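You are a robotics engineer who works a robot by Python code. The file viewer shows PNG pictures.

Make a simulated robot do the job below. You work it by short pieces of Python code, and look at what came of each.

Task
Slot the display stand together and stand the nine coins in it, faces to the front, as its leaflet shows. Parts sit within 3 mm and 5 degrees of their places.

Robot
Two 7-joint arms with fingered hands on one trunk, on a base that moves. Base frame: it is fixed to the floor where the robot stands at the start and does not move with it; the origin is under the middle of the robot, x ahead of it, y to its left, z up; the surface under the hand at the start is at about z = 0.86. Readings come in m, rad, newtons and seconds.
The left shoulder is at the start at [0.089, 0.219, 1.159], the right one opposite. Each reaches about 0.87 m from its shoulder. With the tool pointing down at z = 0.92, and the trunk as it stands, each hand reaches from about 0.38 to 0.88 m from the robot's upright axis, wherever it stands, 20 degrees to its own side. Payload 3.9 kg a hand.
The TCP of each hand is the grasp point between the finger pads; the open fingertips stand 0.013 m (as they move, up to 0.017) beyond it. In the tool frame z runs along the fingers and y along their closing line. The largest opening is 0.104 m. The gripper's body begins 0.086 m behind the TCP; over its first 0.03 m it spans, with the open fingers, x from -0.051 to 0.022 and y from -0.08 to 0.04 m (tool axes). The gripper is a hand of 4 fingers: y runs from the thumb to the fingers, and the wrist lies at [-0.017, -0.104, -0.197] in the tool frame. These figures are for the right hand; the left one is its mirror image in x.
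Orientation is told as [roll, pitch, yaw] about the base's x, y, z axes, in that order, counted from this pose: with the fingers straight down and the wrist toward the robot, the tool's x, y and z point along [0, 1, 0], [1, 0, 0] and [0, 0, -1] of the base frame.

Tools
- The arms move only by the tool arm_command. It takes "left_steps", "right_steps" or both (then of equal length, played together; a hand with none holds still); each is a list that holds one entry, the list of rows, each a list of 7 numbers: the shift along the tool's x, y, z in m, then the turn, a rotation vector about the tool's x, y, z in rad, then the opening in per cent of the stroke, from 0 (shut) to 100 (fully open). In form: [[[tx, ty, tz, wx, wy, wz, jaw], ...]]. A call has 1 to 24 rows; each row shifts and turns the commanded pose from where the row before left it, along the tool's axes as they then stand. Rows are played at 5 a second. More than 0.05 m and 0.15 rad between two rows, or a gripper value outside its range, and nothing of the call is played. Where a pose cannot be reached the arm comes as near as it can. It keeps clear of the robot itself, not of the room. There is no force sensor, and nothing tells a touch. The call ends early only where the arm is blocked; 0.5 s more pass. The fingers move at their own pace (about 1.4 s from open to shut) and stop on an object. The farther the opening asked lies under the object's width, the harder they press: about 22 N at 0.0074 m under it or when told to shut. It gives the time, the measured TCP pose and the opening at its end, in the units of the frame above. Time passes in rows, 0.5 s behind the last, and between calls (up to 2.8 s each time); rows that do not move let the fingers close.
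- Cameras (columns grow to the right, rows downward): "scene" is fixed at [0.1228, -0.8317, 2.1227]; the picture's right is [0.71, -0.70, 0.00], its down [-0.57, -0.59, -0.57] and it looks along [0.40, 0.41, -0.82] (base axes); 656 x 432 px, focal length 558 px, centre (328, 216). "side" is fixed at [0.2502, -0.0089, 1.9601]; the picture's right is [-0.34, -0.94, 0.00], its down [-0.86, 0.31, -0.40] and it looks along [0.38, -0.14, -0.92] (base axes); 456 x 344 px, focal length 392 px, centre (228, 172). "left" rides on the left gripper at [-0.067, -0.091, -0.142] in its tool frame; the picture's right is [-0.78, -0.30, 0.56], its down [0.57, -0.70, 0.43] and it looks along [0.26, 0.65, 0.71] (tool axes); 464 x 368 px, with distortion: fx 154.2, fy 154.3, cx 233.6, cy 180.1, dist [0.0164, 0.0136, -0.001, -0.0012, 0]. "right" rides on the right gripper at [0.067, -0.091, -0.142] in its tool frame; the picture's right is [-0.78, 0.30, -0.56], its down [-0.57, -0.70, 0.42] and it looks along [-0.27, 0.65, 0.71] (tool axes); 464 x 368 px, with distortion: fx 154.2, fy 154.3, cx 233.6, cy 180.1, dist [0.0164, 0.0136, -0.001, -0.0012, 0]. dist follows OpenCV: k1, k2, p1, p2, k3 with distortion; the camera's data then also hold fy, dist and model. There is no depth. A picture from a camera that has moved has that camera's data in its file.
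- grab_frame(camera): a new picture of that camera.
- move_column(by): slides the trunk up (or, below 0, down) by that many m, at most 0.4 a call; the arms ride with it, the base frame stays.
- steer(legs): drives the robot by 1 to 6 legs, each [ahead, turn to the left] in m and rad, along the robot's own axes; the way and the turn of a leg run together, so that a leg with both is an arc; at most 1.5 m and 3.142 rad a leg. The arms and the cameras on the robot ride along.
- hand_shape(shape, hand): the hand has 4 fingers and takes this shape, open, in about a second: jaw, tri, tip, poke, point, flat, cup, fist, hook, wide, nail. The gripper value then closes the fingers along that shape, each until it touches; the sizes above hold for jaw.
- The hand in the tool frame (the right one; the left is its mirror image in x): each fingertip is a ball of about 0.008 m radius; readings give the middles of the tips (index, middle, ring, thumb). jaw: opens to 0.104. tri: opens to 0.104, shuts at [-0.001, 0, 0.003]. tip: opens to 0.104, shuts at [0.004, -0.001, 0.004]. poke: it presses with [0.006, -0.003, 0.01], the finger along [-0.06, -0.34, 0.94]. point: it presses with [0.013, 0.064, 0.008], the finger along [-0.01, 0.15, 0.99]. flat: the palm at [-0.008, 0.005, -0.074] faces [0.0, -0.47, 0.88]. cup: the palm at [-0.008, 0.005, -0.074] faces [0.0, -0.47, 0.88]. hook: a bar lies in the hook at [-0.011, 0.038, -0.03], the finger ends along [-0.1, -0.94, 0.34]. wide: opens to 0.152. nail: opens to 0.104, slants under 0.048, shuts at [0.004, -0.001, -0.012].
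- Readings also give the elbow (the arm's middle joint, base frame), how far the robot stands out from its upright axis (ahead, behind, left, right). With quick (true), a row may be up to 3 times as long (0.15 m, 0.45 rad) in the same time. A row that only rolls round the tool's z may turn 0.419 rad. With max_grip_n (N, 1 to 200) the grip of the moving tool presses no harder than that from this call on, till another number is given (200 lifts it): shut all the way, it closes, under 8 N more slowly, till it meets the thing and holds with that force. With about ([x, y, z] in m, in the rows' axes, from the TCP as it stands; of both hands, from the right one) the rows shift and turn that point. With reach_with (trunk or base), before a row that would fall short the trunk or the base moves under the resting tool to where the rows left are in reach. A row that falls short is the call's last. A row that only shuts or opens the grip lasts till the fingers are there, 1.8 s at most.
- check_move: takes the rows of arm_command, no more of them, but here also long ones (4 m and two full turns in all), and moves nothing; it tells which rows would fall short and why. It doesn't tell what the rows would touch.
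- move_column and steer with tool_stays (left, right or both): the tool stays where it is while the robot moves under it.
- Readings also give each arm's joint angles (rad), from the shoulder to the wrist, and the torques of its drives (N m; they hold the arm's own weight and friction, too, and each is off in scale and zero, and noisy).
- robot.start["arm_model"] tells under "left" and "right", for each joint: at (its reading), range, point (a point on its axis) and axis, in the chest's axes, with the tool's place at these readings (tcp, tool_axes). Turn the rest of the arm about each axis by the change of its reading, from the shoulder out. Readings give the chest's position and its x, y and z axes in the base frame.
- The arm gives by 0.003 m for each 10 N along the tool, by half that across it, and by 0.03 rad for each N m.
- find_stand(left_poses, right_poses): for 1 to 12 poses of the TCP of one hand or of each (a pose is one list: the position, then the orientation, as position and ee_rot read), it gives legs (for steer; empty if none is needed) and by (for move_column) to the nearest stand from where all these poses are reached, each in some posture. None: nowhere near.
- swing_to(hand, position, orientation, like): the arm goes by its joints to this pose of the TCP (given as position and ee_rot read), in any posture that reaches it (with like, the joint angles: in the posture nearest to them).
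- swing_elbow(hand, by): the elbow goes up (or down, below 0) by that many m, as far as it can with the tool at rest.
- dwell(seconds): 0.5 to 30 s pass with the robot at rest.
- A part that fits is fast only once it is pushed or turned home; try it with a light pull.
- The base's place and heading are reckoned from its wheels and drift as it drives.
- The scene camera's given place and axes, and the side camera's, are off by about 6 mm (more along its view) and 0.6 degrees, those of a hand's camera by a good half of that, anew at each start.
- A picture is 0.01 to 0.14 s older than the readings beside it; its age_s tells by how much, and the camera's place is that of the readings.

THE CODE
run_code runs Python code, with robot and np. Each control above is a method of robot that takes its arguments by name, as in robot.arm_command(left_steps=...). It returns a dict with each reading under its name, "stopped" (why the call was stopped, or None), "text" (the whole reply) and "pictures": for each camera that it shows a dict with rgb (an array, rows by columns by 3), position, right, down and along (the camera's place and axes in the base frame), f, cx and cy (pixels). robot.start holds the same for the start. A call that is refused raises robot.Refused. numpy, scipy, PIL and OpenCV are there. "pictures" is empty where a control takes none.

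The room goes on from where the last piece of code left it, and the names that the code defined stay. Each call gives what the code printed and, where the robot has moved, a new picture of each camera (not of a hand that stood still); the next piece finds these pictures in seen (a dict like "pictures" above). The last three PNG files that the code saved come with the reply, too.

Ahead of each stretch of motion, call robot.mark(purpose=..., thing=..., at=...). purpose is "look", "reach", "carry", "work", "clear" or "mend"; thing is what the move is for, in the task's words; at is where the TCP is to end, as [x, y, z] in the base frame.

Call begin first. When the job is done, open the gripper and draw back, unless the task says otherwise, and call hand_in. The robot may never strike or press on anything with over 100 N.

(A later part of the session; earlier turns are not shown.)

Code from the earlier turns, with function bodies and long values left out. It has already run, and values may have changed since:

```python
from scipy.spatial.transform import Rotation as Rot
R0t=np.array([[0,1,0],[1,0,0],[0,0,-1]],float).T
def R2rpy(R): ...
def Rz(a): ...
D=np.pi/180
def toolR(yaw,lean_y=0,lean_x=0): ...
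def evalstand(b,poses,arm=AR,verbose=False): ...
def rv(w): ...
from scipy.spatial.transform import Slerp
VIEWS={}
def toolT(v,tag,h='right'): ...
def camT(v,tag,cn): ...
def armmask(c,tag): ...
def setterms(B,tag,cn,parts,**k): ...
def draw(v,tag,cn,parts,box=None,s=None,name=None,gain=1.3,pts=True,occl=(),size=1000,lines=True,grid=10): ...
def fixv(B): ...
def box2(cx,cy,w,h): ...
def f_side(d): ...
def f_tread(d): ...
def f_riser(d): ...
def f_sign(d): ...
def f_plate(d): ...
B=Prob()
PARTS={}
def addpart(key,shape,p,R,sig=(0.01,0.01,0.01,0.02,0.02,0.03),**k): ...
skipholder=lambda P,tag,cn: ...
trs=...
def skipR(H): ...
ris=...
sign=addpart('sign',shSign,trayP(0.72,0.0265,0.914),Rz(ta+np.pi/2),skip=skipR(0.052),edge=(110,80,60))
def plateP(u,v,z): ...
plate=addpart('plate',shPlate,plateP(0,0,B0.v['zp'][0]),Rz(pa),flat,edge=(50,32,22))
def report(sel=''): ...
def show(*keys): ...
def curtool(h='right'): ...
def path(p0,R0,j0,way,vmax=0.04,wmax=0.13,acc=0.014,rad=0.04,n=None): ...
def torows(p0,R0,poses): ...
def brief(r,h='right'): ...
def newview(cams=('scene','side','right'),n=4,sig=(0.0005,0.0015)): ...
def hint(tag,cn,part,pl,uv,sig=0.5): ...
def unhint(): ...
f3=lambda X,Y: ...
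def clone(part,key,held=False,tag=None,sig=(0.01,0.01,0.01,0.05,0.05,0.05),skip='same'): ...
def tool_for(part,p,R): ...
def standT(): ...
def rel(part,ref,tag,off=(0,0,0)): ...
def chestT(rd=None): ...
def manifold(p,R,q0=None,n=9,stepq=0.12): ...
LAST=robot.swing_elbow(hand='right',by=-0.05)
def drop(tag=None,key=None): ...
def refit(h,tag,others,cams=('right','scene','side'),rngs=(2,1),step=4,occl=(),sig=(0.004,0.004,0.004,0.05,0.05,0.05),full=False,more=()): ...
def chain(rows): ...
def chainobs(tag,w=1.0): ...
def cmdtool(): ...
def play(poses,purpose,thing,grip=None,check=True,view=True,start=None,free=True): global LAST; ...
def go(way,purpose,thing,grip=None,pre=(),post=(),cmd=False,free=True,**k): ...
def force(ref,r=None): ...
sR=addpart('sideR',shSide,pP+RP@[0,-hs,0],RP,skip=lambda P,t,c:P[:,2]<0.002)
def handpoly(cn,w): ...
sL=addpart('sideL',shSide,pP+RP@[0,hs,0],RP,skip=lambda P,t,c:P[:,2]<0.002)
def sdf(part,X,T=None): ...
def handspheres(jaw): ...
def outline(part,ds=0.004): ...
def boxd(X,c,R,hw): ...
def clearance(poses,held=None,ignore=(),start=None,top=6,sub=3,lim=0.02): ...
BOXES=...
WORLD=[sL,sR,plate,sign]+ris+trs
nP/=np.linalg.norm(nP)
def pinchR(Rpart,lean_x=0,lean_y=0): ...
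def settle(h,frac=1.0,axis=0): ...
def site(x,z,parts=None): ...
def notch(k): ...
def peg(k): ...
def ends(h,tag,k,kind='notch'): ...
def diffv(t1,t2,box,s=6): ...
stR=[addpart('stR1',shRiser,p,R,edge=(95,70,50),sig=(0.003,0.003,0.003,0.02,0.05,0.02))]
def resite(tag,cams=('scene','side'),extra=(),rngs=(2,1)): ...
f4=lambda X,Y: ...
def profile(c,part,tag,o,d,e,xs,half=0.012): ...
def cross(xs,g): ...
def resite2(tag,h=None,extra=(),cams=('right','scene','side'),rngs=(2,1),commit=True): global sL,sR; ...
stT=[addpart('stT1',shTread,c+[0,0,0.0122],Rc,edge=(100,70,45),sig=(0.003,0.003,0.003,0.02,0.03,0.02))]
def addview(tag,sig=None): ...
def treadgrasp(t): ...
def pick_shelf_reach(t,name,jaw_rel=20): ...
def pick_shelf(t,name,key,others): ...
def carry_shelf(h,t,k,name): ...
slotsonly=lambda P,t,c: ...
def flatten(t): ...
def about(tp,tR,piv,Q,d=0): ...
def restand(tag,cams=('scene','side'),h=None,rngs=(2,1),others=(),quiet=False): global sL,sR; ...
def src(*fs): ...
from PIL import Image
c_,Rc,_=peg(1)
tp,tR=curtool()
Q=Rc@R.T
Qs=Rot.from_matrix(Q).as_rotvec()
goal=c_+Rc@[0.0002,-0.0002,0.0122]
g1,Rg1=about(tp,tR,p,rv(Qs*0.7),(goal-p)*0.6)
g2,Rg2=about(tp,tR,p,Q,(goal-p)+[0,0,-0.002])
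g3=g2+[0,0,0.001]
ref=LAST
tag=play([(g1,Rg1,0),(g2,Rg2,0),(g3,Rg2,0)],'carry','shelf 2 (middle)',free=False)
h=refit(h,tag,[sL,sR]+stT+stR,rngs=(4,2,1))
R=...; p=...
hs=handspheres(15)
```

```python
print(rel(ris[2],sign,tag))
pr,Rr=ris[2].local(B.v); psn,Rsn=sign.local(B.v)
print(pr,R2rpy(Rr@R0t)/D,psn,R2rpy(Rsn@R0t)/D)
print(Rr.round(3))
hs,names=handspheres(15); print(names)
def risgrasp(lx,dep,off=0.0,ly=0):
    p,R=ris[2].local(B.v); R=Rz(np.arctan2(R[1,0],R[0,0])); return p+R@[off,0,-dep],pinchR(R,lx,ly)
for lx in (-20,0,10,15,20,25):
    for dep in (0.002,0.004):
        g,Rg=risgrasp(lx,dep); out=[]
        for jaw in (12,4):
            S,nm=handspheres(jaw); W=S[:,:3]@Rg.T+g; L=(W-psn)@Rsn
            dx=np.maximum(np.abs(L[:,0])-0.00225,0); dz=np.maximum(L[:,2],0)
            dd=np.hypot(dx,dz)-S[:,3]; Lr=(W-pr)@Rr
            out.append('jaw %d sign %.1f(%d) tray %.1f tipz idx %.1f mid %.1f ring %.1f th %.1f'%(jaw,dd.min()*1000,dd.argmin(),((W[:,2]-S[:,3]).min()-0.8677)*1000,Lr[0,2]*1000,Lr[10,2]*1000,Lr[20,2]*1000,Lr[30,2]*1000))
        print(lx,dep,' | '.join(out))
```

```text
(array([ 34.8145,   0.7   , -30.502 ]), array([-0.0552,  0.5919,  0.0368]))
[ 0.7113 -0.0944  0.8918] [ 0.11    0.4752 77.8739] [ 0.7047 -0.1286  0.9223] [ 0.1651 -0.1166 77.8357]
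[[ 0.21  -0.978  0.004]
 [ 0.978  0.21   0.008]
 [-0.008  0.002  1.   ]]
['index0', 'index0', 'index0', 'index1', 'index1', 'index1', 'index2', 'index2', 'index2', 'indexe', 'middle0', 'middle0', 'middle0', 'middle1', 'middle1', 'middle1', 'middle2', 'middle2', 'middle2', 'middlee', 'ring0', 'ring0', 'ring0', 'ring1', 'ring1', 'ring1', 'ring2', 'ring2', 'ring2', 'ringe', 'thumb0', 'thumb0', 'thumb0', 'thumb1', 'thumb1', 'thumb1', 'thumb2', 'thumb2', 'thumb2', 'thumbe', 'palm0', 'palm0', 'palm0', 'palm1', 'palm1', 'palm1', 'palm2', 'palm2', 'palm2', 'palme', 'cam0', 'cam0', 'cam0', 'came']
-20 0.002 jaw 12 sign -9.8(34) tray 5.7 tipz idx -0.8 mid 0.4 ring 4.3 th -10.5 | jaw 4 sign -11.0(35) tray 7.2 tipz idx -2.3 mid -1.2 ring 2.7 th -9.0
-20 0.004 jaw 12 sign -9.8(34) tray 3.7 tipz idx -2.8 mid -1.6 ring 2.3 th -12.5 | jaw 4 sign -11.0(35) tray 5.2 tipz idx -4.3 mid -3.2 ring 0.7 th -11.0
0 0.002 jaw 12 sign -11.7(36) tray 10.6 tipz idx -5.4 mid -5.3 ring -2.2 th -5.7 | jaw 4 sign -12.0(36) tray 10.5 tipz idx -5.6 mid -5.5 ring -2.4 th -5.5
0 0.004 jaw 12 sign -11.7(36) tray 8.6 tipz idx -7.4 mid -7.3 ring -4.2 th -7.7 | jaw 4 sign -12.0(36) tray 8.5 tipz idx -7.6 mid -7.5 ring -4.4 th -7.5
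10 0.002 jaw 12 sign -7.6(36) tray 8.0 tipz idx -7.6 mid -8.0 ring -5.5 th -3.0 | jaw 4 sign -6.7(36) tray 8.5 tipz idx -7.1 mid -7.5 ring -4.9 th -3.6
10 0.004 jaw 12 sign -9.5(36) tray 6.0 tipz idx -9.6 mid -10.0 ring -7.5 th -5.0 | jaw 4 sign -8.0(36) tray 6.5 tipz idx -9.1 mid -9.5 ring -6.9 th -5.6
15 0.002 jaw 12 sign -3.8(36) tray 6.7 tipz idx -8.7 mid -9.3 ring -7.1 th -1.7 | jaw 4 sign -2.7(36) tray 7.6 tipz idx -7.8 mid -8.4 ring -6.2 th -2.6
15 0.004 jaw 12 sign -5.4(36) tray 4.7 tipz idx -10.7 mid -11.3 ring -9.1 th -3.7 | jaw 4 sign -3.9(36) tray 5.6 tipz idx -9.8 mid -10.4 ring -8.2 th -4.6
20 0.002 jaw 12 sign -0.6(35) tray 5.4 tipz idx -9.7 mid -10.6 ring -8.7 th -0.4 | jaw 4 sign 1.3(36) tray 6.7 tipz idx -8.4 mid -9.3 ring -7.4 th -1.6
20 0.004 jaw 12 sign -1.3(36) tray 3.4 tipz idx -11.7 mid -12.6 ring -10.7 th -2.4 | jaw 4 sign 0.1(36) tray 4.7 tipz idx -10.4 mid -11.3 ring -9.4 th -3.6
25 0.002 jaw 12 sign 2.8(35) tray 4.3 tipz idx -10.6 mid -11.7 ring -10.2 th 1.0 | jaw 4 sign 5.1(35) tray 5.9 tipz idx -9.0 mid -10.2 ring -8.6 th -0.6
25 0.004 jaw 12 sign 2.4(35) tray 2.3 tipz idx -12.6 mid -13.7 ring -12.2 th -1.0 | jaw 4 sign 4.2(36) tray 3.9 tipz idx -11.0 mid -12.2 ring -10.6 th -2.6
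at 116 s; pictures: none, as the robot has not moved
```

```python
import cv2
def drawhand(tg,cn,jaw,box,s=4,name='a.png',idx=None,gain=1.6):
    cam=camT(B.v,tg,cn); tp,tR=toolT(B.v,tg); S,nm=handspheres(jaw); img=VIEWS[(tg,cn)].img
    x0,y0,x1,y1=box
    im=cv2.resize(np.clip(img[y0:y1,x0:x1].astype(float)*gain,0,255).astype(np.uint8),None,fx=s,fy=s,interpolation=cv2.INTER_CUBIC).copy()
    for i,(x,y,z,r_) in enumerate(S):
        if idx is not None and i not in idx: continue
        C=tp+tR@[x,y,z]; dv=C-cam.t; L=np.linalg.norm(dv); dv/=L; a=np.cross(dv,[0,0,1.]); a/=np.linalg.norm(a); b=np.cross(dv,a)
        th=np.linspace(0,2*np.pi,40); rr=r_*L/np.sqrt(max(L*L-r_*r_,1e-6))
        P=C+rr*(np.cos(th)[:,None]*a+np.sin(th)[:,None]*b); uv=np.array([cam.proj(q) for q in P])
        cv2.polylines(im,[np.round((uv-[x0,y0]+0.5)*s).astype(np.int32)],True,(0,255,0),1)
    Image.fromarray(im).save(name)
print(VIEWS[('v36','right')].img.shape,VIEWS[('v36','right')].img.dtype)
drawhand('v36','right',4,(200,120,380,300),s=5,idx=list(range(30,40))+[0])
drawhand('v36','right',4,(200,120,380,300),s=5,idx=[],name='b.png',gain=2.0)
```

```text
(368, 464, 3) float32
at 116 s; pictures: a.png, b.png
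```

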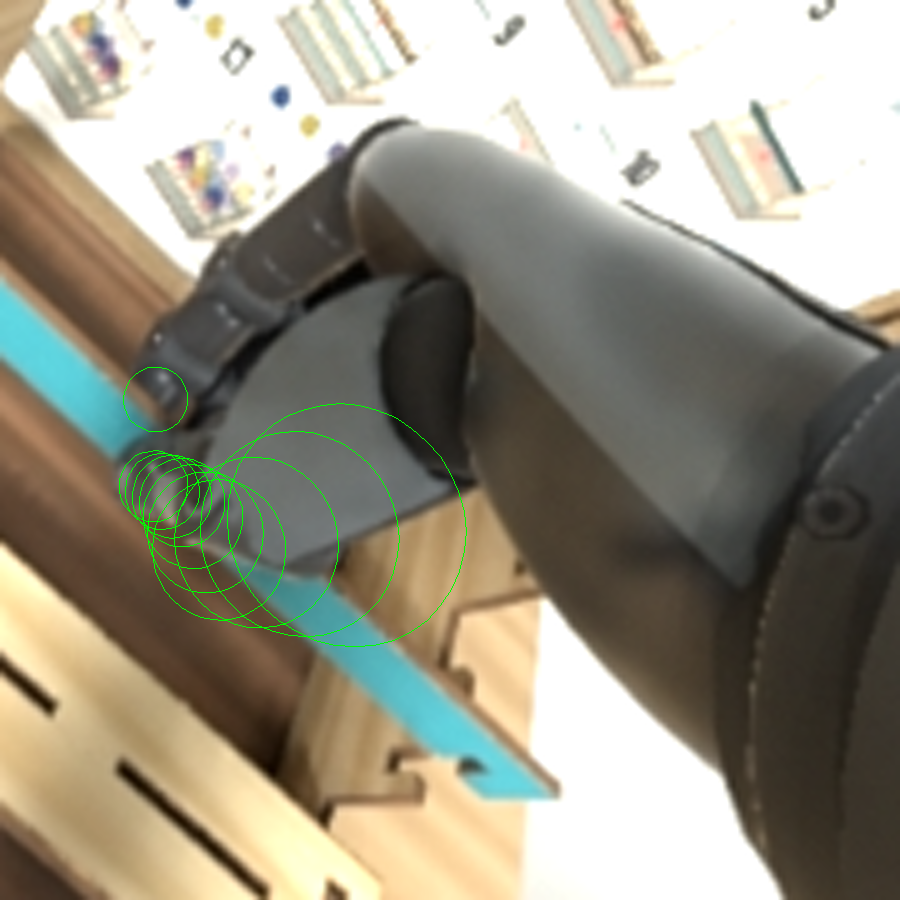

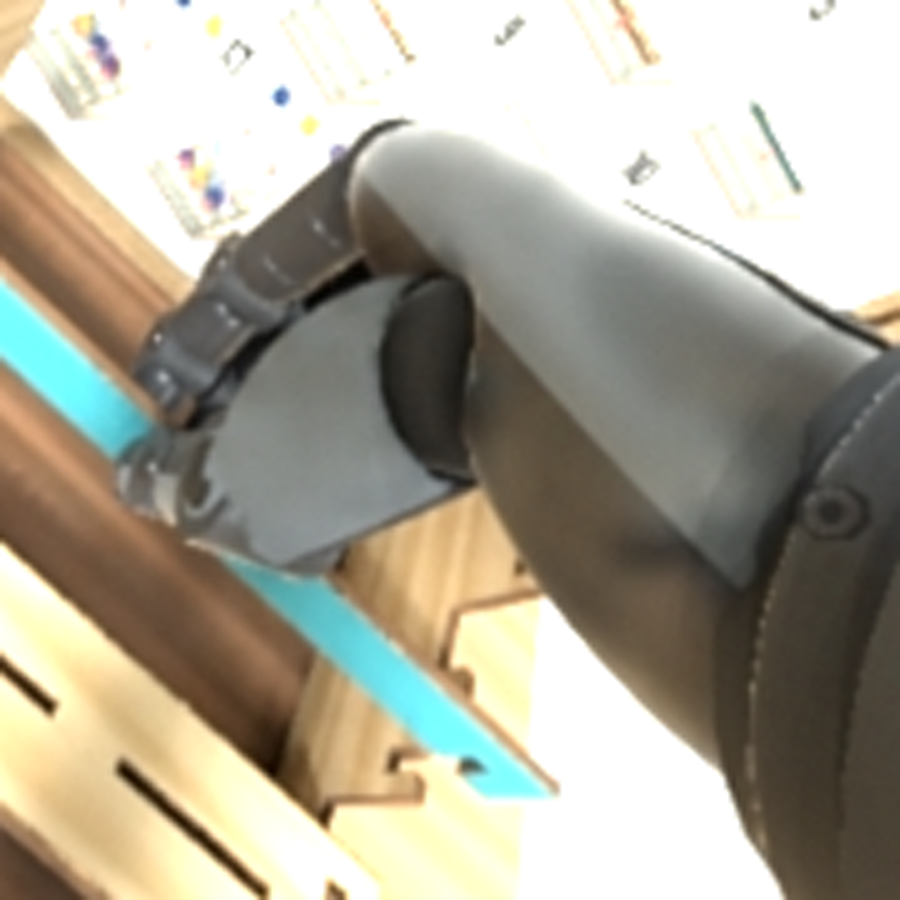

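```python
cam=camT(B.v,'v36','right'); tp,tR=toolT(B.v,'v36')
o_=tR.T@(cam.t-tp); print(o_)
for u5 in [(118,478),(130,505),(150,520),(190,545),(240,565),(290,575),(320,575),(340,560),(400,520),(470,485)]:
    uv=np.array([200,120])+np.array(u5)/5-0.5; dr=tR.T@cam.ray(uv)
    print(u5,[((o_+dr*(x-o_[0])/dr[0])[1:]*1000).round(1).tolist() for x in (0.01,0.005,0,-0.01)])
# other views of the hand from fixed cameras with closed jaw
for tg in ('v35','v36','v22'):
    for cn in ('scene','side'):
        if (tg,cn) in VIEWS:
            cam=camT(B.v,tg,cn); tp,tR=toolT(B.v,tg); print(tg,cn,cam.proj(tp).round(0),(tR.T@(cam.t-tp)/np.linalg.norm(cam.t-tp)).round(2))
```

```text
[ 0.0699 -0.0957 -0.1457]
(118, 478) [[-15.9, 0.3], [-9.3, 12.5], [-2.6, 24.7], [10.7, 49.0]]
(130, 505) [[-25.8, -11.1], [-20.0, 0.1], [-14.1, 11.3], [-2.4, 33.8]]
(150, 520) [[-31.9, -22.3], [-26.6, -12.0], [-21.3, -1.7], [-10.6, 18.9]]
(190, 545) [[-40.8, -39.6], [-36.2, -30.8], [-31.6, -21.9], [-22.5, -4.2]]
(240, 565) [[-47.3, -55.3], [-43.3, -47.8], [-39.2, -40.3], [-31.1, -25.2]]
(290, 575) [[-50.9, -67.2], [-47.2, -60.7], [-43.4, -54.1], [-36.0, -41.0]]
(320, 575) [[-51.9, -73.1], [-48.3, -67.0], [-44.6, -60.9], [-37.3, -48.8]]
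(340, 560) [[-50.5, -76.2], [-46.7, -70.4], [-43.0, -64.6], [-35.4, -53.0]]
(400, 520) [[-47.2, -85.3], [-43.1, -80.2], [-39.1, -75.2], [-30.9, -65.1]]
(470, 485) [[-45.1, -94.9], [-40.9, -90.7], [-36.7, -86.4], [-28.2, -77.9]]
v35 scene [285. 187.] [ 0.37 -0.56 -0.74]
v35 side [193. 176.] [ 0.41 -0.05 -0.91]
v36 scene [388. 305.] [-0.18 -0.36 -0.91]
v36 side [359. 143.] [ 0.48 -0.27 -0.83]
v22 scene [365. 329.] [-0.18 -0.33 -0.93]
v22 side [359. 170.] [ 0.47 -0.23 -0.85]
at 116 s; pictures: none, as the robot has not moved
```

```python
_hs0=handspheres
def handspheres(jaw):
    S,nm=_hs0(jaw); S=S.copy(); yt=S[30,1]
    kn=np.array([[0,yt,0.003,0.008],[0,min(-0.0205+(yt+0.011)*0.8,-0.0205),-0.012,0.009],[0,min(-0.029+(yt+0.011)*0.48,-0.029),-0.031,0.010],[-0.002,-0.035+(yt+0.011)*0.1,-0.06,0.016]])
    for j in range(3):
        for i,f_ in enumerate((0,1/3,2/3)): S[30+3*j+i]=kn[j]*(1-f_)+kn[j+1]*f_
    S[39]=kn[3]; return S,nm
stT2=clone(h,'stT2',tag=tag,skip=slotsonly); flatten(stT2); stT.append(stT2); WORLD.append(stT2)
g,Rg=risgrasp(15,0.004,0.001); print(g,R2rpy(Rg)/D)
clearance([(g,Rg,12)],lim=0.012)
pre=g+[0,0,0.03]+Rr[:,0]*0.003
tp,tR=cmdtool(); u=tp.copy(); u[2]=curtool()[0][2]-0.0003
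mid=Slerp([0,1],Rot.from_matrix([tR,Rg])); zz=1.03
way=[(np.r_[u[:2]+[-0.015,0],zz],tR,54),(np.array([0.63,-0.28,zz]),mid(0.55).as_matrix(),30),(pre+[-0.003,-0.005,0.07],Rg,12),(pre,Rg,12)]
ps=[(u,tR,0),(u,tR,54)]+path(u,tR,54,way,vmax=0.049,acc=0.016,rad=[0.04,0.1,0.04,0]); print(len(ps))
clearance(ps[1:],top=8,lim=0.019)
manifold(g,Rg,n=4)
```

```text
[ 0.7115 -0.0934  0.8878] [ 2.2608 12.7047 87.2947]
clear: hand/thumb2-sign 1.1@0.0; hand/index0-riser3 2.4@0.0; hand/middle0-tray 4.7@0.0; hand/middle0-table 11.4@0.0
21
clear: hand/index0-stT2 4.9@0.3; hand/thumb0-sign 10.7@19.0; hand/thumb0-stR2@v47 14.8@0.0; hand/index0-riser3 15.3@19.0
elbow z 0.944 margin 0.07 [ 0.6   0.38 -0.12  1.69  0.94 -1.94 -0.77]
elbow z 0.960 margin 0.16 [ 0.61  0.51 -0.22  1.71  1.07 -1.85 -0.7 ]
elbow z 0.980 margin 0.26 [ 0.63  0.64 -0.32  1.72  1.2  -1.75 -0.65]
elbow z 1.006 margin 0.37 [ 0.68  0.77 -0.43  1.73  1.32 -1.64 -0.62]
elbow z 1.064 margin 0.58 [ 0.82  0.98 -0.69  1.74  1.54 -1.42 -0.59]
elbow z 1.094 margin 0.68 [ 0.92  1.07 -0.84  1.75  1.63 -1.32 -0.59]
elbow z 1.122 margin 0.76 [ 1.03  1.13 -0.99  1.75  1.72 -1.23 -0.6 ]
elbow z 1.149 margin 0.76 [ 1.15  1.18 -1.15  1.75  1.8  -1.15 -0.62]
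at 116 s; pictures: none, as the robot has not moved
```

```python
tag=play(ps,'reach','riser 3',start=(tp,tR))
for rng in (4,2,1):
    for cn in ('right','scene','side'): setterms(B,tag,cn,[ris[2],sign,trs[2]],rng=rng,step=5)
    B.solve(free=[ris[2].key,sign.key,trs[2].key,'d_'+tag+'right'])
report(tag+'|'); show(ris[2].key,sign.key,trs[2].key,'d_'+tag+'right')
draw(B.v,tag,'right',[ris[2],sign,trs[2]],s=2.5,name='a.png',pts=False)
restand(tag)
```

```text
t 121.7 stopped None pos [0.7127, -0.0917, 0.9188] rpy [ 2.1 12.8 87.3] w 0.0124 
 q [0.791, 0.908, -0.553, 1.751, 1.478, -1.557, -0.564] elbow [0.4604, -0.3596, 1.0509] chest z 1.1482 
 tau [15.05, 4.67, 10.38, 3.0, -0.54, 0.15, 0.0] 
 tips [[0.0093, 0.0144, 0.0036], [-0.0107, 0.0143, 0.0039], [-0.031, 0.0153, 0.0004], [-0.0003, -0.016, 0.0031]]
["right joints allow a turn about the tool's z of: [3.316, -2.443]"]
v48 21 rows; off goal mm [1.01 1.2  0.39] deg [-0.11  0.01  0.03]
('v48', 'right') riser3:26/0.7 sign:68/0.5 tread3:28/1.1
('v48', 'scene') riser3:6/1.1 sign:8/0.7 tread3:16/0.8
('v48', 'side') riser3:6/0.3 sign:5/0.5 tread3:37/0.8
riser3 [711.2 -94.3 891.6] rot [0.01 0.49 0.16] sd [0.08 0.03 0.07] [0.05 0.16 0.01]
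sign [ 704.6 -128.6  922.2] rot [ 0.23 -0.03  0.14] sd [0.06 0.01 0.04] [0.03 0.06 0.01]
tread3 [739.2  35.4 880.1] rot [ 0.03 -0.03  0.17] sd [0.01 0.01 0.02] [0.01 0.02 0.  ]
d_v48right [ 0.63  1.05  0.17  3.49 -0.26  1.68] sd [0.13 0.08 0.13 0.79 1.29 0.62]
   sideL at [  0.1  119.87   0.56] [-0.05  0.01  0.05]
   sideR at [   0.09 -120.13    0.52] [-0.17  0.02 -0.12]
   stT1 at [-65.09   0.47  40.83] [-0.    0.   -0.07]
   stT2 at [-5.08 -0.4  75.96] [ 0.01  0.   -0.05]
   stR1 at [-85.48   0.42  27.96] [ 0.03 -0.35 -0.65]
   stR2 at [-25.32  -0.44  63.16] [ 0.02 -0.3  -0.13]
('v48', 'right') riser3:26/0.7 sign:68/0.5 tread3:28/1.1
('v48', 'scene') riser3:6/1.1 sign:8/0.7 tread3:16/0.8 sideL@v48:19/0.9 sideR@v48:18/0.6 stT1@v48:16/0.3 stT2@v48:16/0.4 stR1@v48:16/0.7 stR2@v48:16/0.3
('v48', 'side') riser3:6/0.3 sign:5/0.5 tread3:37/0.8 sideL@v48:11/0.7 sideR@v48:16/0.6 stT1@v48:12/0.4 stT2@v48:16/0.5 stR1@v48:9/0.9 stR2@v48:15/0.5
at 122 s; pictures: scene, right, side, a.png
```

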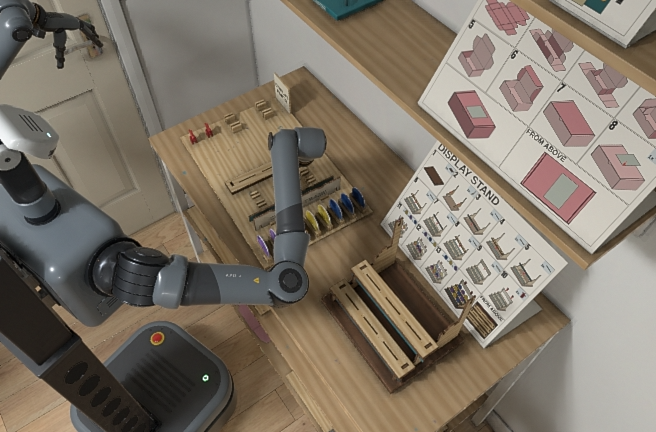

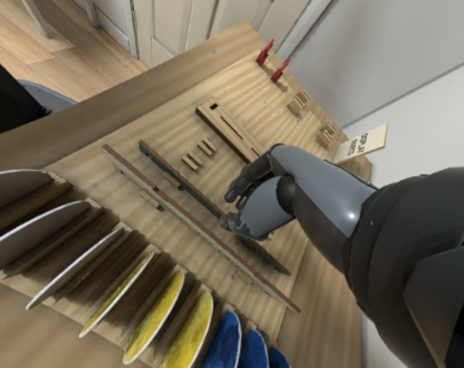

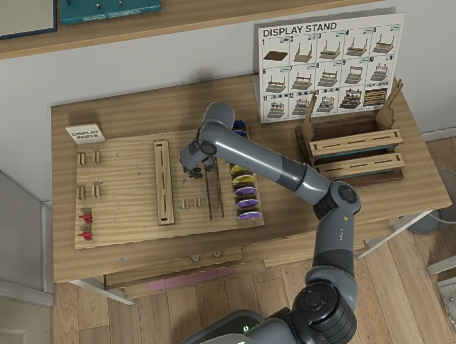

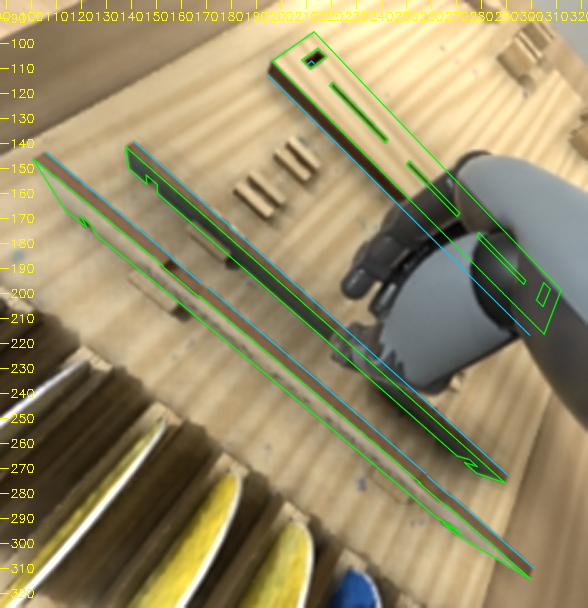

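```python
g,Rg=risgrasp(15,0.004,0.002); tp,tR=curtool(); print((g-tp)*1000)
ps=path(tp,tR,12,[(g+[0,0,0.014],Rg,12),(g,Rg,12)],vmax=0.012,acc=0.005,rad=0.005)
clearance(ps,lim=0.012)
ref=LAST
tag=play(ps+[(g,Rg,0)],'reach','riser 3',grip=8,free=False)
h=clone(ris[2],'holdR3',held=True,tag=tag)
h=refit(h,tag,[sign,trs[2]],rngs=(4,3,2,1),step=5)
tp,tR=curtool(); p,R=h.T(B.v,tag); print(rel(h,ris[2],tag),force(ref),'tcp in riser',R.T@(tp-p)*1000)
draw(B.v,tag,'right',[h,sign],s=3.5,name='a.png',pts=False)
```

```text
[ -0.9663  -4.1389 -30.2075]
clear: hand/thumb2-sign 2.0@4.0; hand/thumb0-riser3 3.0@4.0; hand/middle0-tray 4.5@4.0; hand/middle0-table 11.2@4.0
t 124.9 stopped None pos [0.7113, -0.0949, 0.8881] rpy [ 2.3 12.3 87.4] w 0.0 
 q [0.74, 0.899, -0.569, 1.74, 1.452, -1.508, -0.602] elbow [0.4539, -0.3585, 1.0399] chest z 1.1482 
 tau [13.98, 5.35, 9.35, 2.65, -1.09, 0.16, -0.09] 
 tips [[0.0081, 0.0099, 0.0038], [-0.0103, 0.008, 0.0027], [-0.0302, 0.0046, 0.0014], [-0.0002, -0.0083, 0.0031]]
["right joints allow a turn about the tool's z of: [3.316, -2.443]"]
v49 6 rows; off goal mm [-1.53 -0.1   0.63] deg [0.38 0.13 0.23]
('v49', 'right') holdR3@v49:36/0.5 sign:75/0.7 tread3:34/0.9
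('v49', 'scene') holdR3@v49:6/1.0 sign:8/0.8 tread3:16/0.6
('v49', 'side') holdR3@v49:5/0.1 sign:2/0.6 tread3:37/0.7
hold change [0.8  0.76 0.12] [ 2.17  0.56 -0.27]
holdR3@v49 [-0.3 -1.7 -2.8] rot [0.25 2.23 0.23] sd [0.34 0.21 0.24] [0.22 0.85 0.1 ]
d_v49right [-1.37  0.54 -0.4   4.36  0.55  4.35] sd [0.14 0.11 0.15 0.81 1.2  0.62]
(array([ 1.4128, -0.3392, -0.0062]), array([ 0.1964,  2.4865, -0.0131])) [ 2.0174 -0.8997 -3.0258] tcp in riser [ 1.1534  0.5444 -3.0832]
at 125 s; pictures: scene, right, side, a.png
```

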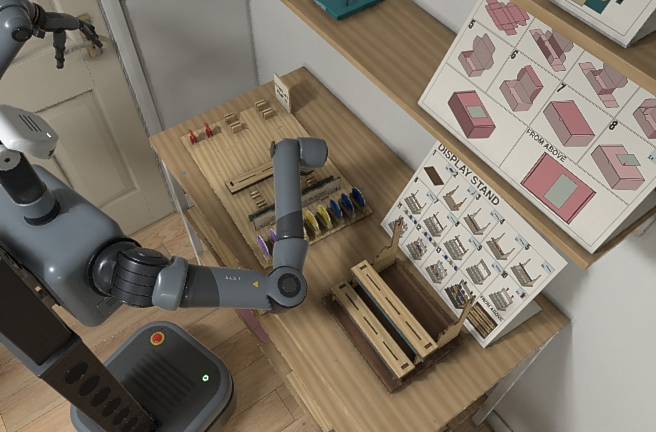

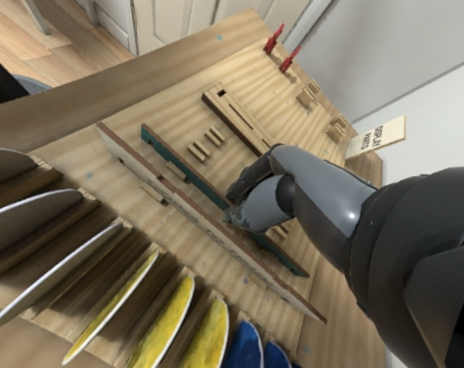

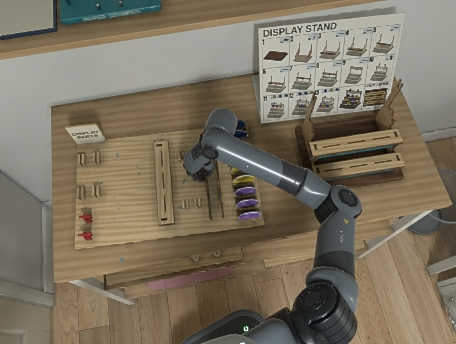

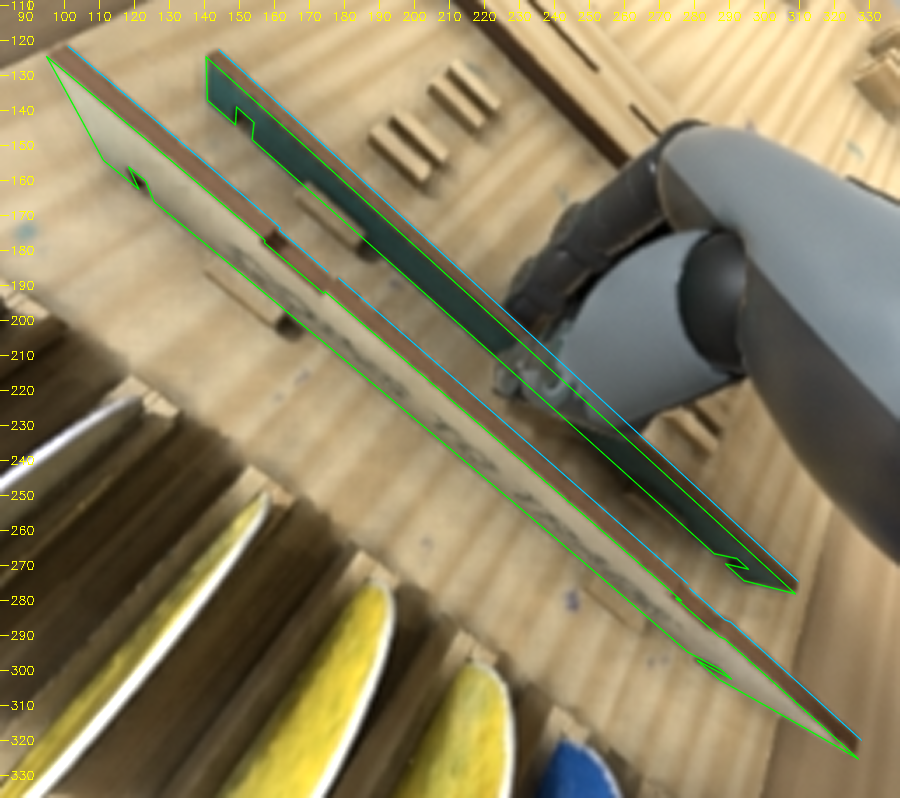

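```python
WORLD.remove(ris[2])
tp,tR=cmdtool(); nx=Rr[:,0]*np.array([1,1,0])
ps=[(tp+[0,0,0.004],tR,0),(tp+[0,0,0.012],tR,0),(tp+[0,0,0.026]+nx*0.001,tR,0),(tp+[0,0,0.046]+nx*0.002,tR,0),(tp+[0,0,0.066]+nx*0.002,tR,0)]
ref=LAST
tag=play(ps,'carry','riser 3',start=(tp,tR),free=False)
h.skip=None
h0=h
h=refit(h0,tag,[sign,trs[2]],rngs=(6,4,3,2,1),step=5,sig=(0.004,0.004,0.004,0.05,0.3,0.05))
p,R=h.local(B.v); print((p*1000).round(1),(Rot.from_matrix(R0t@R).as_rotvec()/D).round(1))
draw(B.v,tag,'right',[h,sign],s=3.5,name='a.png',pts=False)
```

```text
t 126.4 stopped None pos [0.7107, -0.092, 0.9523] rpy [ 2.3 12.3 87.3] w 0.0 
 q [0.829, 0.925, -0.51, 1.763, 1.527, -1.611, -0.538] elbow [0.4625, -0.3584, 1.0612] chest z 1.1482 
 tau [15.54, 4.41, 10.07, 2.72, -0.69, 0.25, 0.02] 
 tips [[0.0081, 0.0099, 0.0038], [-0.0103, 0.008, 0.0027], [-0.0302, 0.0046, 0.0014], [-0.0002, -0.0083, 0.0031]]
["right joints allow a turn about the tool's z of: [3.84, -2.443]"]
v50 5 rows; off goal mm [-1.07  1.49  0.29] deg [0.1  0.13 0.1 ]
('v50', 'right') holdR3@v50:52/0.3 sign:53/0.6 tread3:28/0.8
('v50', 'scene') holdR3@v50:10/0.6 sign:8/1.1 tread3:16/0.6
('v50', 'side') holdR3@v50:7/0.7 sign:9/0.7 tread3:38/0.9
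hold change [0.39 0.45 0.23] [ 3.43 -0.41  1.17]
holdR3@v50 [ 0.1 -1.3 -2.6] rot [-1.14  3.32 -0.98] sd [0.25 0.17 0.19] [0.16 0.2  0.08]
d_v50right [-0.92  0.85  1.23  1.57  1.36  2.  ] sd [0.18 0.09 0.25 1.08 1.38 0.65]
[ 0.1 -1.3 -2.6] [ -1.7  -6.4 -10.2]
at 126 s; pictures: scene, right, side, a.png
```

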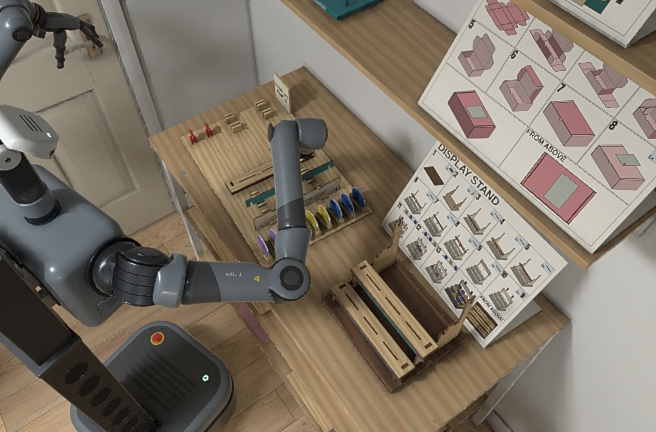

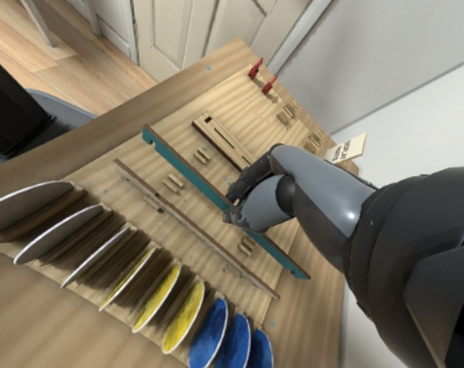

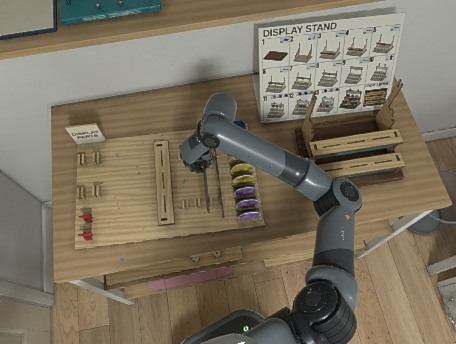

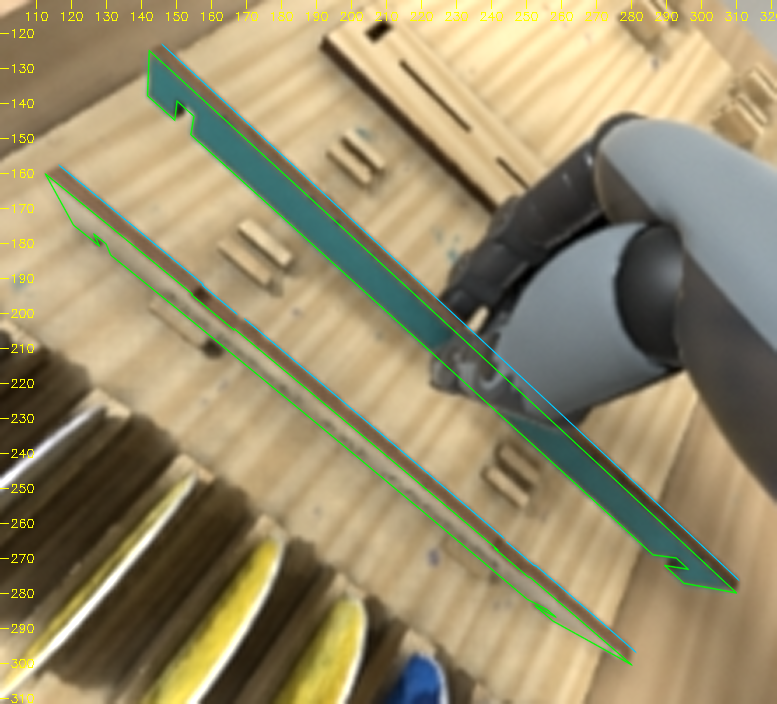

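```python
H=B.v['Driser'][1]
hp=addpart('holdR3@pred',h.shape,np.array([0.0005,0,-0.0025]),R0t.T@rv(np.array([-1.7,-0.5,-11])*D),held=True,edge=h.edge,skip=None)
c_,Rc,w_=notch(2); print(c_,w_)
g,Rg=tool_for(hp,c_+[0,0,H+0.011],Rc); print(g,R2rpy(Rg)/D)
tp,tR=cmdtool(); mid=Slerp([0,1],Rot.from_matrix([tR,Rg])); zz=1.045
way=[(tp+[-0.01,-0.03,0.06],mid(0.05).as_matrix(),0),(np.array([0.64,-0.27,zz]),mid(0.7).as_matrix(),0),(g+Rc@[-0.025,0.02,0.04],Rg,0),(g,Rg,0)]
ps=path(tp,tR,0,way,vmax=0.047,acc=0.014,rad=[0.04,0.08,0.03,0]); print(len(ps))
clearance([(a,b,4) for a,b,_ in ps],held=hp,top=8,lim=0.03)
```

```text
[ 0.6782 -0.5363  0.9756] 0.23990311283803198
[ 0.6782 -0.5367  1.0075] [1.7374 0.3342 1.2006]
19
clear: load-sideL@v48 10.5@18.0; load-sideR@v48 10.5@18.0; hand/palme-sideL@v48 20.0@11.7; hand/palme-stR1@v48 20.0@8.3; hand/palme-stR2@v48 20.0@4.7; hand/palme-sign 22.5@0.0
at 126 s; pictures: none, as the robot has not moved
```

```python
tag=play(ps+[ps[-1]],'carry','riser 3',grip=200,start=(tp,tR))
h=refit(hp,tag,[sL,sR]+stT+stR,rngs=(5,3,2,1),sig=(0.004,0.004,0.004,0.05,0.1,0.05))
restand(tag,('right','scene','side'),h,quiet=True)
ends(h,tag,2); p,R=h.local(B.v); print((p*1000).round(1),(Rot.from_matrix(R0t@R).as_rotvec()/D).round(1))
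draw(B.v,tag,'right',[sL,sR,h]+stT,s=2.7,name='a.png',pts=False)
```

```text
t 131.2 stopped None pos [0.6774, -0.5381, 1.0065] rpy [1.5 0.2 1.1] w 0.0 
 q [-0.159, 1.21, 0.613, 1.696, 1.264, -1.393, 0.007] elbow [0.2675, -0.4757, 1.0573] chest z 1.1471 
 tau [6.04, 11.09, 10.0, 3.67, -0.98, 0.48, 0.05] 
 tips [[0.008, 0.0087, 0.0047], [-0.0115, 0.007, 0.0034], [-0.0303, 0.0035, 0.0012], [0.0006, -0.0076, 0.0031]]
["right joints allow a turn about the tool's z of: [3.142, -1.396]"]
v51 20 rows; off goal mm [-0.33  0.47 -1.32] deg [ 0.02 -0.19 -0.2 ]
('v51', 'right') holdR3@v51:80/0.7 sideL@v48:74/0.8 sideR@v48:35/0.8 stT1@v48:72/1.4 stT2@v48:59/0.7
('v51', 'scene') holdR3@v51:13/1.5 sideL@v48:9/0.4 sideR@v48:25/0.6 stT1@v48:9/0.4 stT2@v48:9/0.4 stR1@v48:9/0.9 stR2@v48:9/0.9
('v51', 'side') holdR3@v51:17/1.0 sideL@v48:20/0.7 stT1@v48:15/0.6 stT2@v48:14/0.6 stR1@v48:17/0.5 stR2@v48:16/0.4
hold change [-0.78 -0.38 -0.2 ] [-1.23  0.37 -0.68]
holdR3@v51 [-0.3 -0.4 -2.7] rot [ 0.6  -1.15  0.64] sd [0.11 0.1  0.12] [0.09 0.17 0.06]
d_v51right [-0.69  0.45 -0.66 -0.21 -2.84  0.11] sd [0.03 0.04 0.05 0.51 0.3  0.18]
   sideL at [  0.33 119.87   0.79] [ 0.02  0.   -0.01]
   sideR at [   0.05 -120.07    0.52] [-0.13 -0.01 -0.12]
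L [-0.63 -1.02 11.5 ] R [ 1.36 -0.85  9.52] rot [ 0.58 -1.36  0.46]
[-0.3 -0.4 -2.8] [ -1.2  -1.7 -10.3]
at 131 s; pictures: scene, right, side, a.png
```

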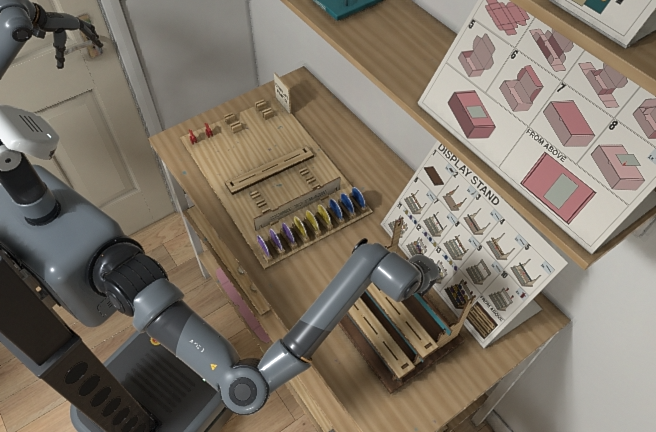

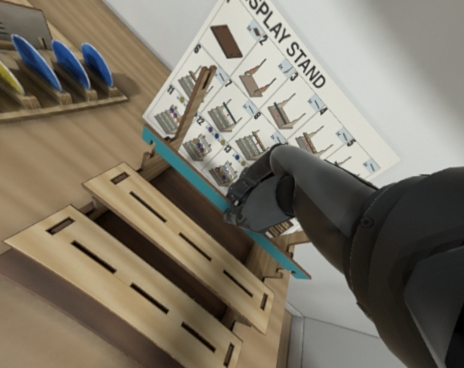

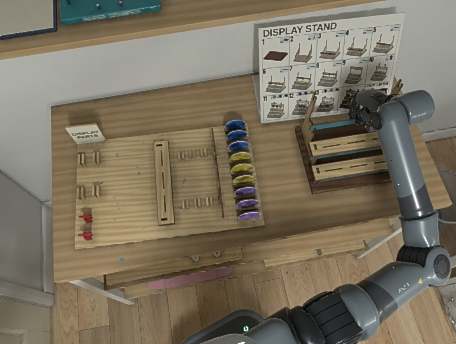

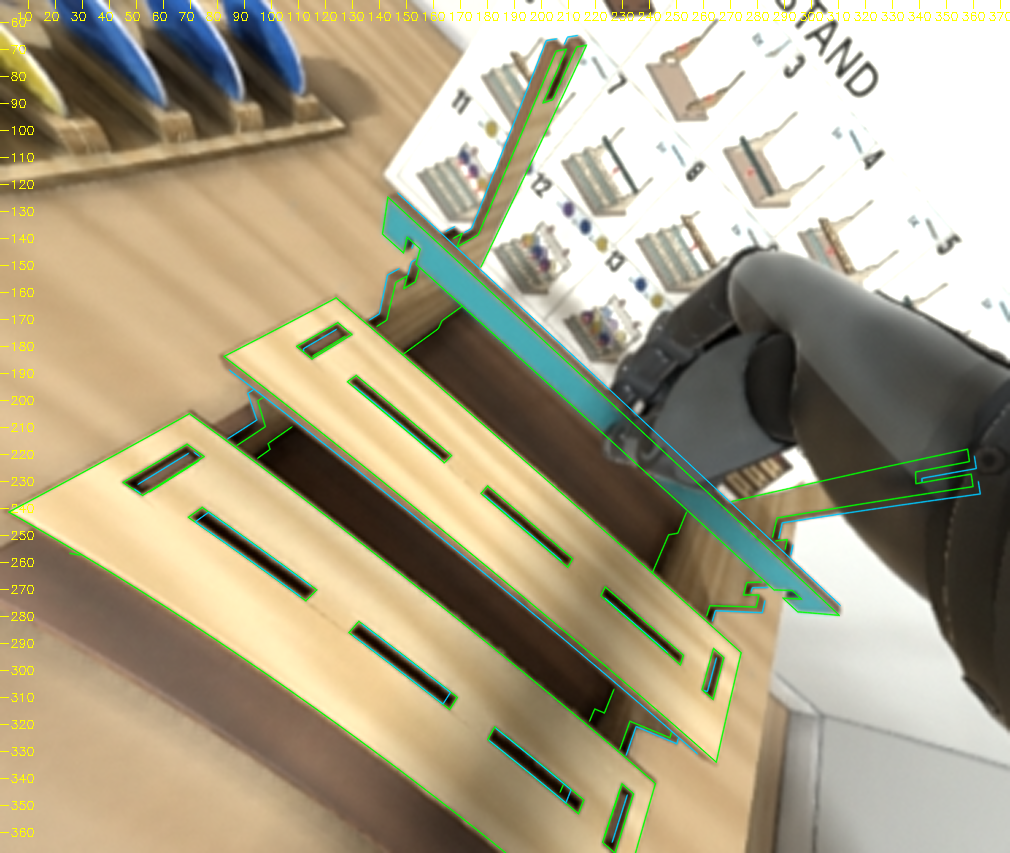

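```python
def toward(h,tag,goal,Rgoal,fr,jaw=0):
    """tool poses that take the held part from where it is seen to goal; fr = [(share of sideways/turn, share of height)]"""
    p,R=h.T(B.v,tag); tp,tR=curtool(); Qs=Rot.from_matrix(Rgoal@R.T).as_rotvec(); dlt=goal-p
    return [(*about(tp,tR,p,rv(Qs*a),dlt*np.array([a,a,b])),jaw) for a,b in fr]
c_,Rc,w_=notch(2)
ps=toward(h,tag,c_+[0,0,H-0.005],Rc,[(0.8,0.25),(1,0.55),(1,0.8),(1,1)])
ref=LAST
tag=play(ps,'carry','riser 3',free=False)
h=refit(h,tag,[sL,sR]+stT+stR,rngs=(3,2,1))
restand(tag,('right','scene','side'),h,quiet=True)
ends(h,tag,2); print(force(ref))
```

```text
t 132.5 stopped None pos [0.6779, -0.5358, 0.9918] rpy [1.6 1.5 0.6] w 0.0 
 q [-0.173, 1.213, 0.579, 1.695, 1.26, -1.372, 0.023] elbow [0.2603, -0.4782, 1.06] chest z 1.1475 
 tau [7.01, 10.66, 9.93, 3.27, -1.08, 0.58, -0.06] 
 tips [[0.008, 0.0087, 0.0047], [-0.0115, 0.007, 0.0034], [-0.0303, 0.0035, 0.0012], [0.0006, -0.0076, 0.0031]]
["right joints allow a turn about the tool's z of: [3.142, -1.396]"]
v52 4 rows; off goal mm [-0.26 -0.13  0.23] deg [ 0.39 -0.07  0.09]
('v52', 'right') holdR3@v52:81/0.8 sideL@v51:85/0.9 sideR@v51:31/0.8 stT1@v51:74/1.5 stT2@v51:61/0.6
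('v52', 'scene') holdR3@v52:13/1.6 sideL@v51:11/0.4 sideR@v51:22/0.7 stT1@v51:9/0.4 stT2@v51:8/0.7 stR1@v51:9/1.0 stR2@v51:9/0.8
('v52', 'side') holdR3@v52:15/1.8 sideL@v51:20/0.6 sideR@v51:1/0.3 stT1@v51:13/0.4 stT2@v51:12/0.5 stR1@v51:17/0.5 stR2@v51:16/0.3
hold change [-0.13 -0.08 -0.09] [ 0.03  0.08 -0.03]
holdR3@v52 [-0.4 -0.5 -2.9] rot [0.07 0.04 0.03] sd [0.14 0.11 0.13] [0.1  0.17 0.06]
d_v52right [ 0.85 -0.05 -0.54  2.02 -1.24  2.28] sd [0.02 0.03 0.04 0.42 0.26 0.17]
   sideL at [  0.45 119.81   0.69] [-0.   -0.04 -0.01]
   sideR at [   0.09 -120.11    0.49] [-0.12  0.   -0.09]
L [-0.76  0.48 -3.47] R [-0.68  0.69 -4.6 ] rot [ 0.36 -0.2   0.03]
[ 0.8352 -0.6434 -0.3926]
at 132 s; pictures: scene, right, side
```

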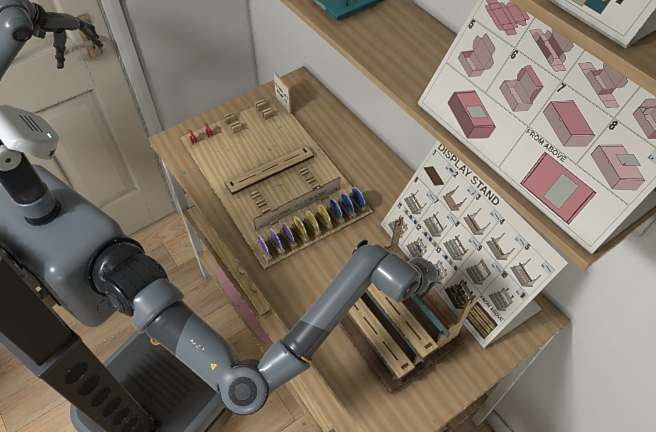

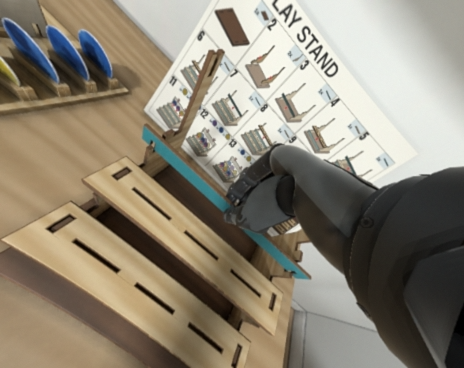

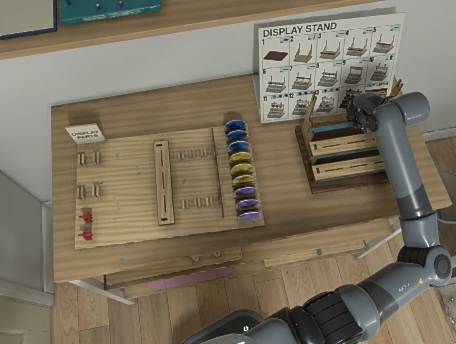

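```python
c_,Rc,w_=notch(2)
ps=toward(h,tag,c_+[0,0,H-0.0248],Rc,[(0.7,0.2),(1,0.45),(1,0.75),(1,1),(1,0.96)])
ref=LAST
tag=play(ps,'carry','riser 3',free=False)
h=refit(h,tag,[sL,sR]+stT+stR,rngs=(3,2,1))
restand(tag,('right','scene','side'),h,quiet=True)
ends(h,tag,2); print(force(ref),rel(h,plate,tag))
draw(B.v,tag,'right',[sL,sR,h]+stT,s=2.7,name='a.png',pts=False,lines=False)
```

```text
t 133.7 stopped None pos [0.6782, -0.5356, 0.9733] rpy [1.1 1.7 0.6] w 0.0 
 q [-0.178, 1.192, 0.548, 1.693, 1.234, -1.339, 0.014] elbow [0.2575, -0.4732, 1.0527] chest z 1.1466 
 tau [6.08, 10.09, 8.43, 2.73, -0.72, 0.36, -0.07] 
 tips [[0.008, 0.0087, 0.0047], [-0.0115, 0.007, 0.0034], [-0.0303, 0.0035, 0.0012], [0.0006, -0.0076, 0.0031]]
["right joints allow a turn about the tool's z of: [3.142, -1.396]"]
v53 5 rows; off goal mm [-0.16  0.44  0.3 ] deg [-0.04 -0.18  0.14]
('v53', 'right') holdR3@v53:72/0.8 sideL@v52:110/0.9 sideR@v52:32/0.8 stT1@v52:78/1.3 stT2@v52:66/1.0
('v53', 'scene') holdR3@v53:13/0.4 sideL@v52:14/0.6 sideR@v52:24/0.8 stT1@v52:9/1.7 stT2@v52:8/1.6 stR1@v52:9/1.2 stR2@v52:9/0.8
('v53', 'side') holdR3@v53:14/1.3 sideL@v52:20/1.2 sideR@v52:3/1.5 stT1@v52:13/1.4 stT2@v52:10/1.3 stR1@v52:16/1.3 stR2@v52:14/1.1
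hold change [0.1  0.26 0.25] [-0.13  0.25 -0.02]
holdR3@v53 [-0.3 -0.4 -2.7] rot [ 0.27 -0.08  0.01] sd [0.22 0.15 0.16] [0.14 0.19 0.09]
d_v53right [-0.43  0.15 -0.9   1.61 -0.09  1.98] sd [0.02 0.02 0.03 0.37 0.21 0.15]
   sideL at [  0.92 119.9    0.62] [-0.09 -0.05 -0.01]
   sideR at [   0.52 -120.21    0.5 ] [-0.31  0.03 -0.09]
L [ -0.2   -0.04 -22.39] R [  0.37   0.26 -23.33] rot [ 0.3  -0.39  0.15]
[ 0.3956  0.8675 -3.0742] (array([35.5189,  0.0727, 98.3839]), array([ 0.2676, -0.4026,  0.0607]))
at 134 s; pictures: scene, right, side, a.png
```

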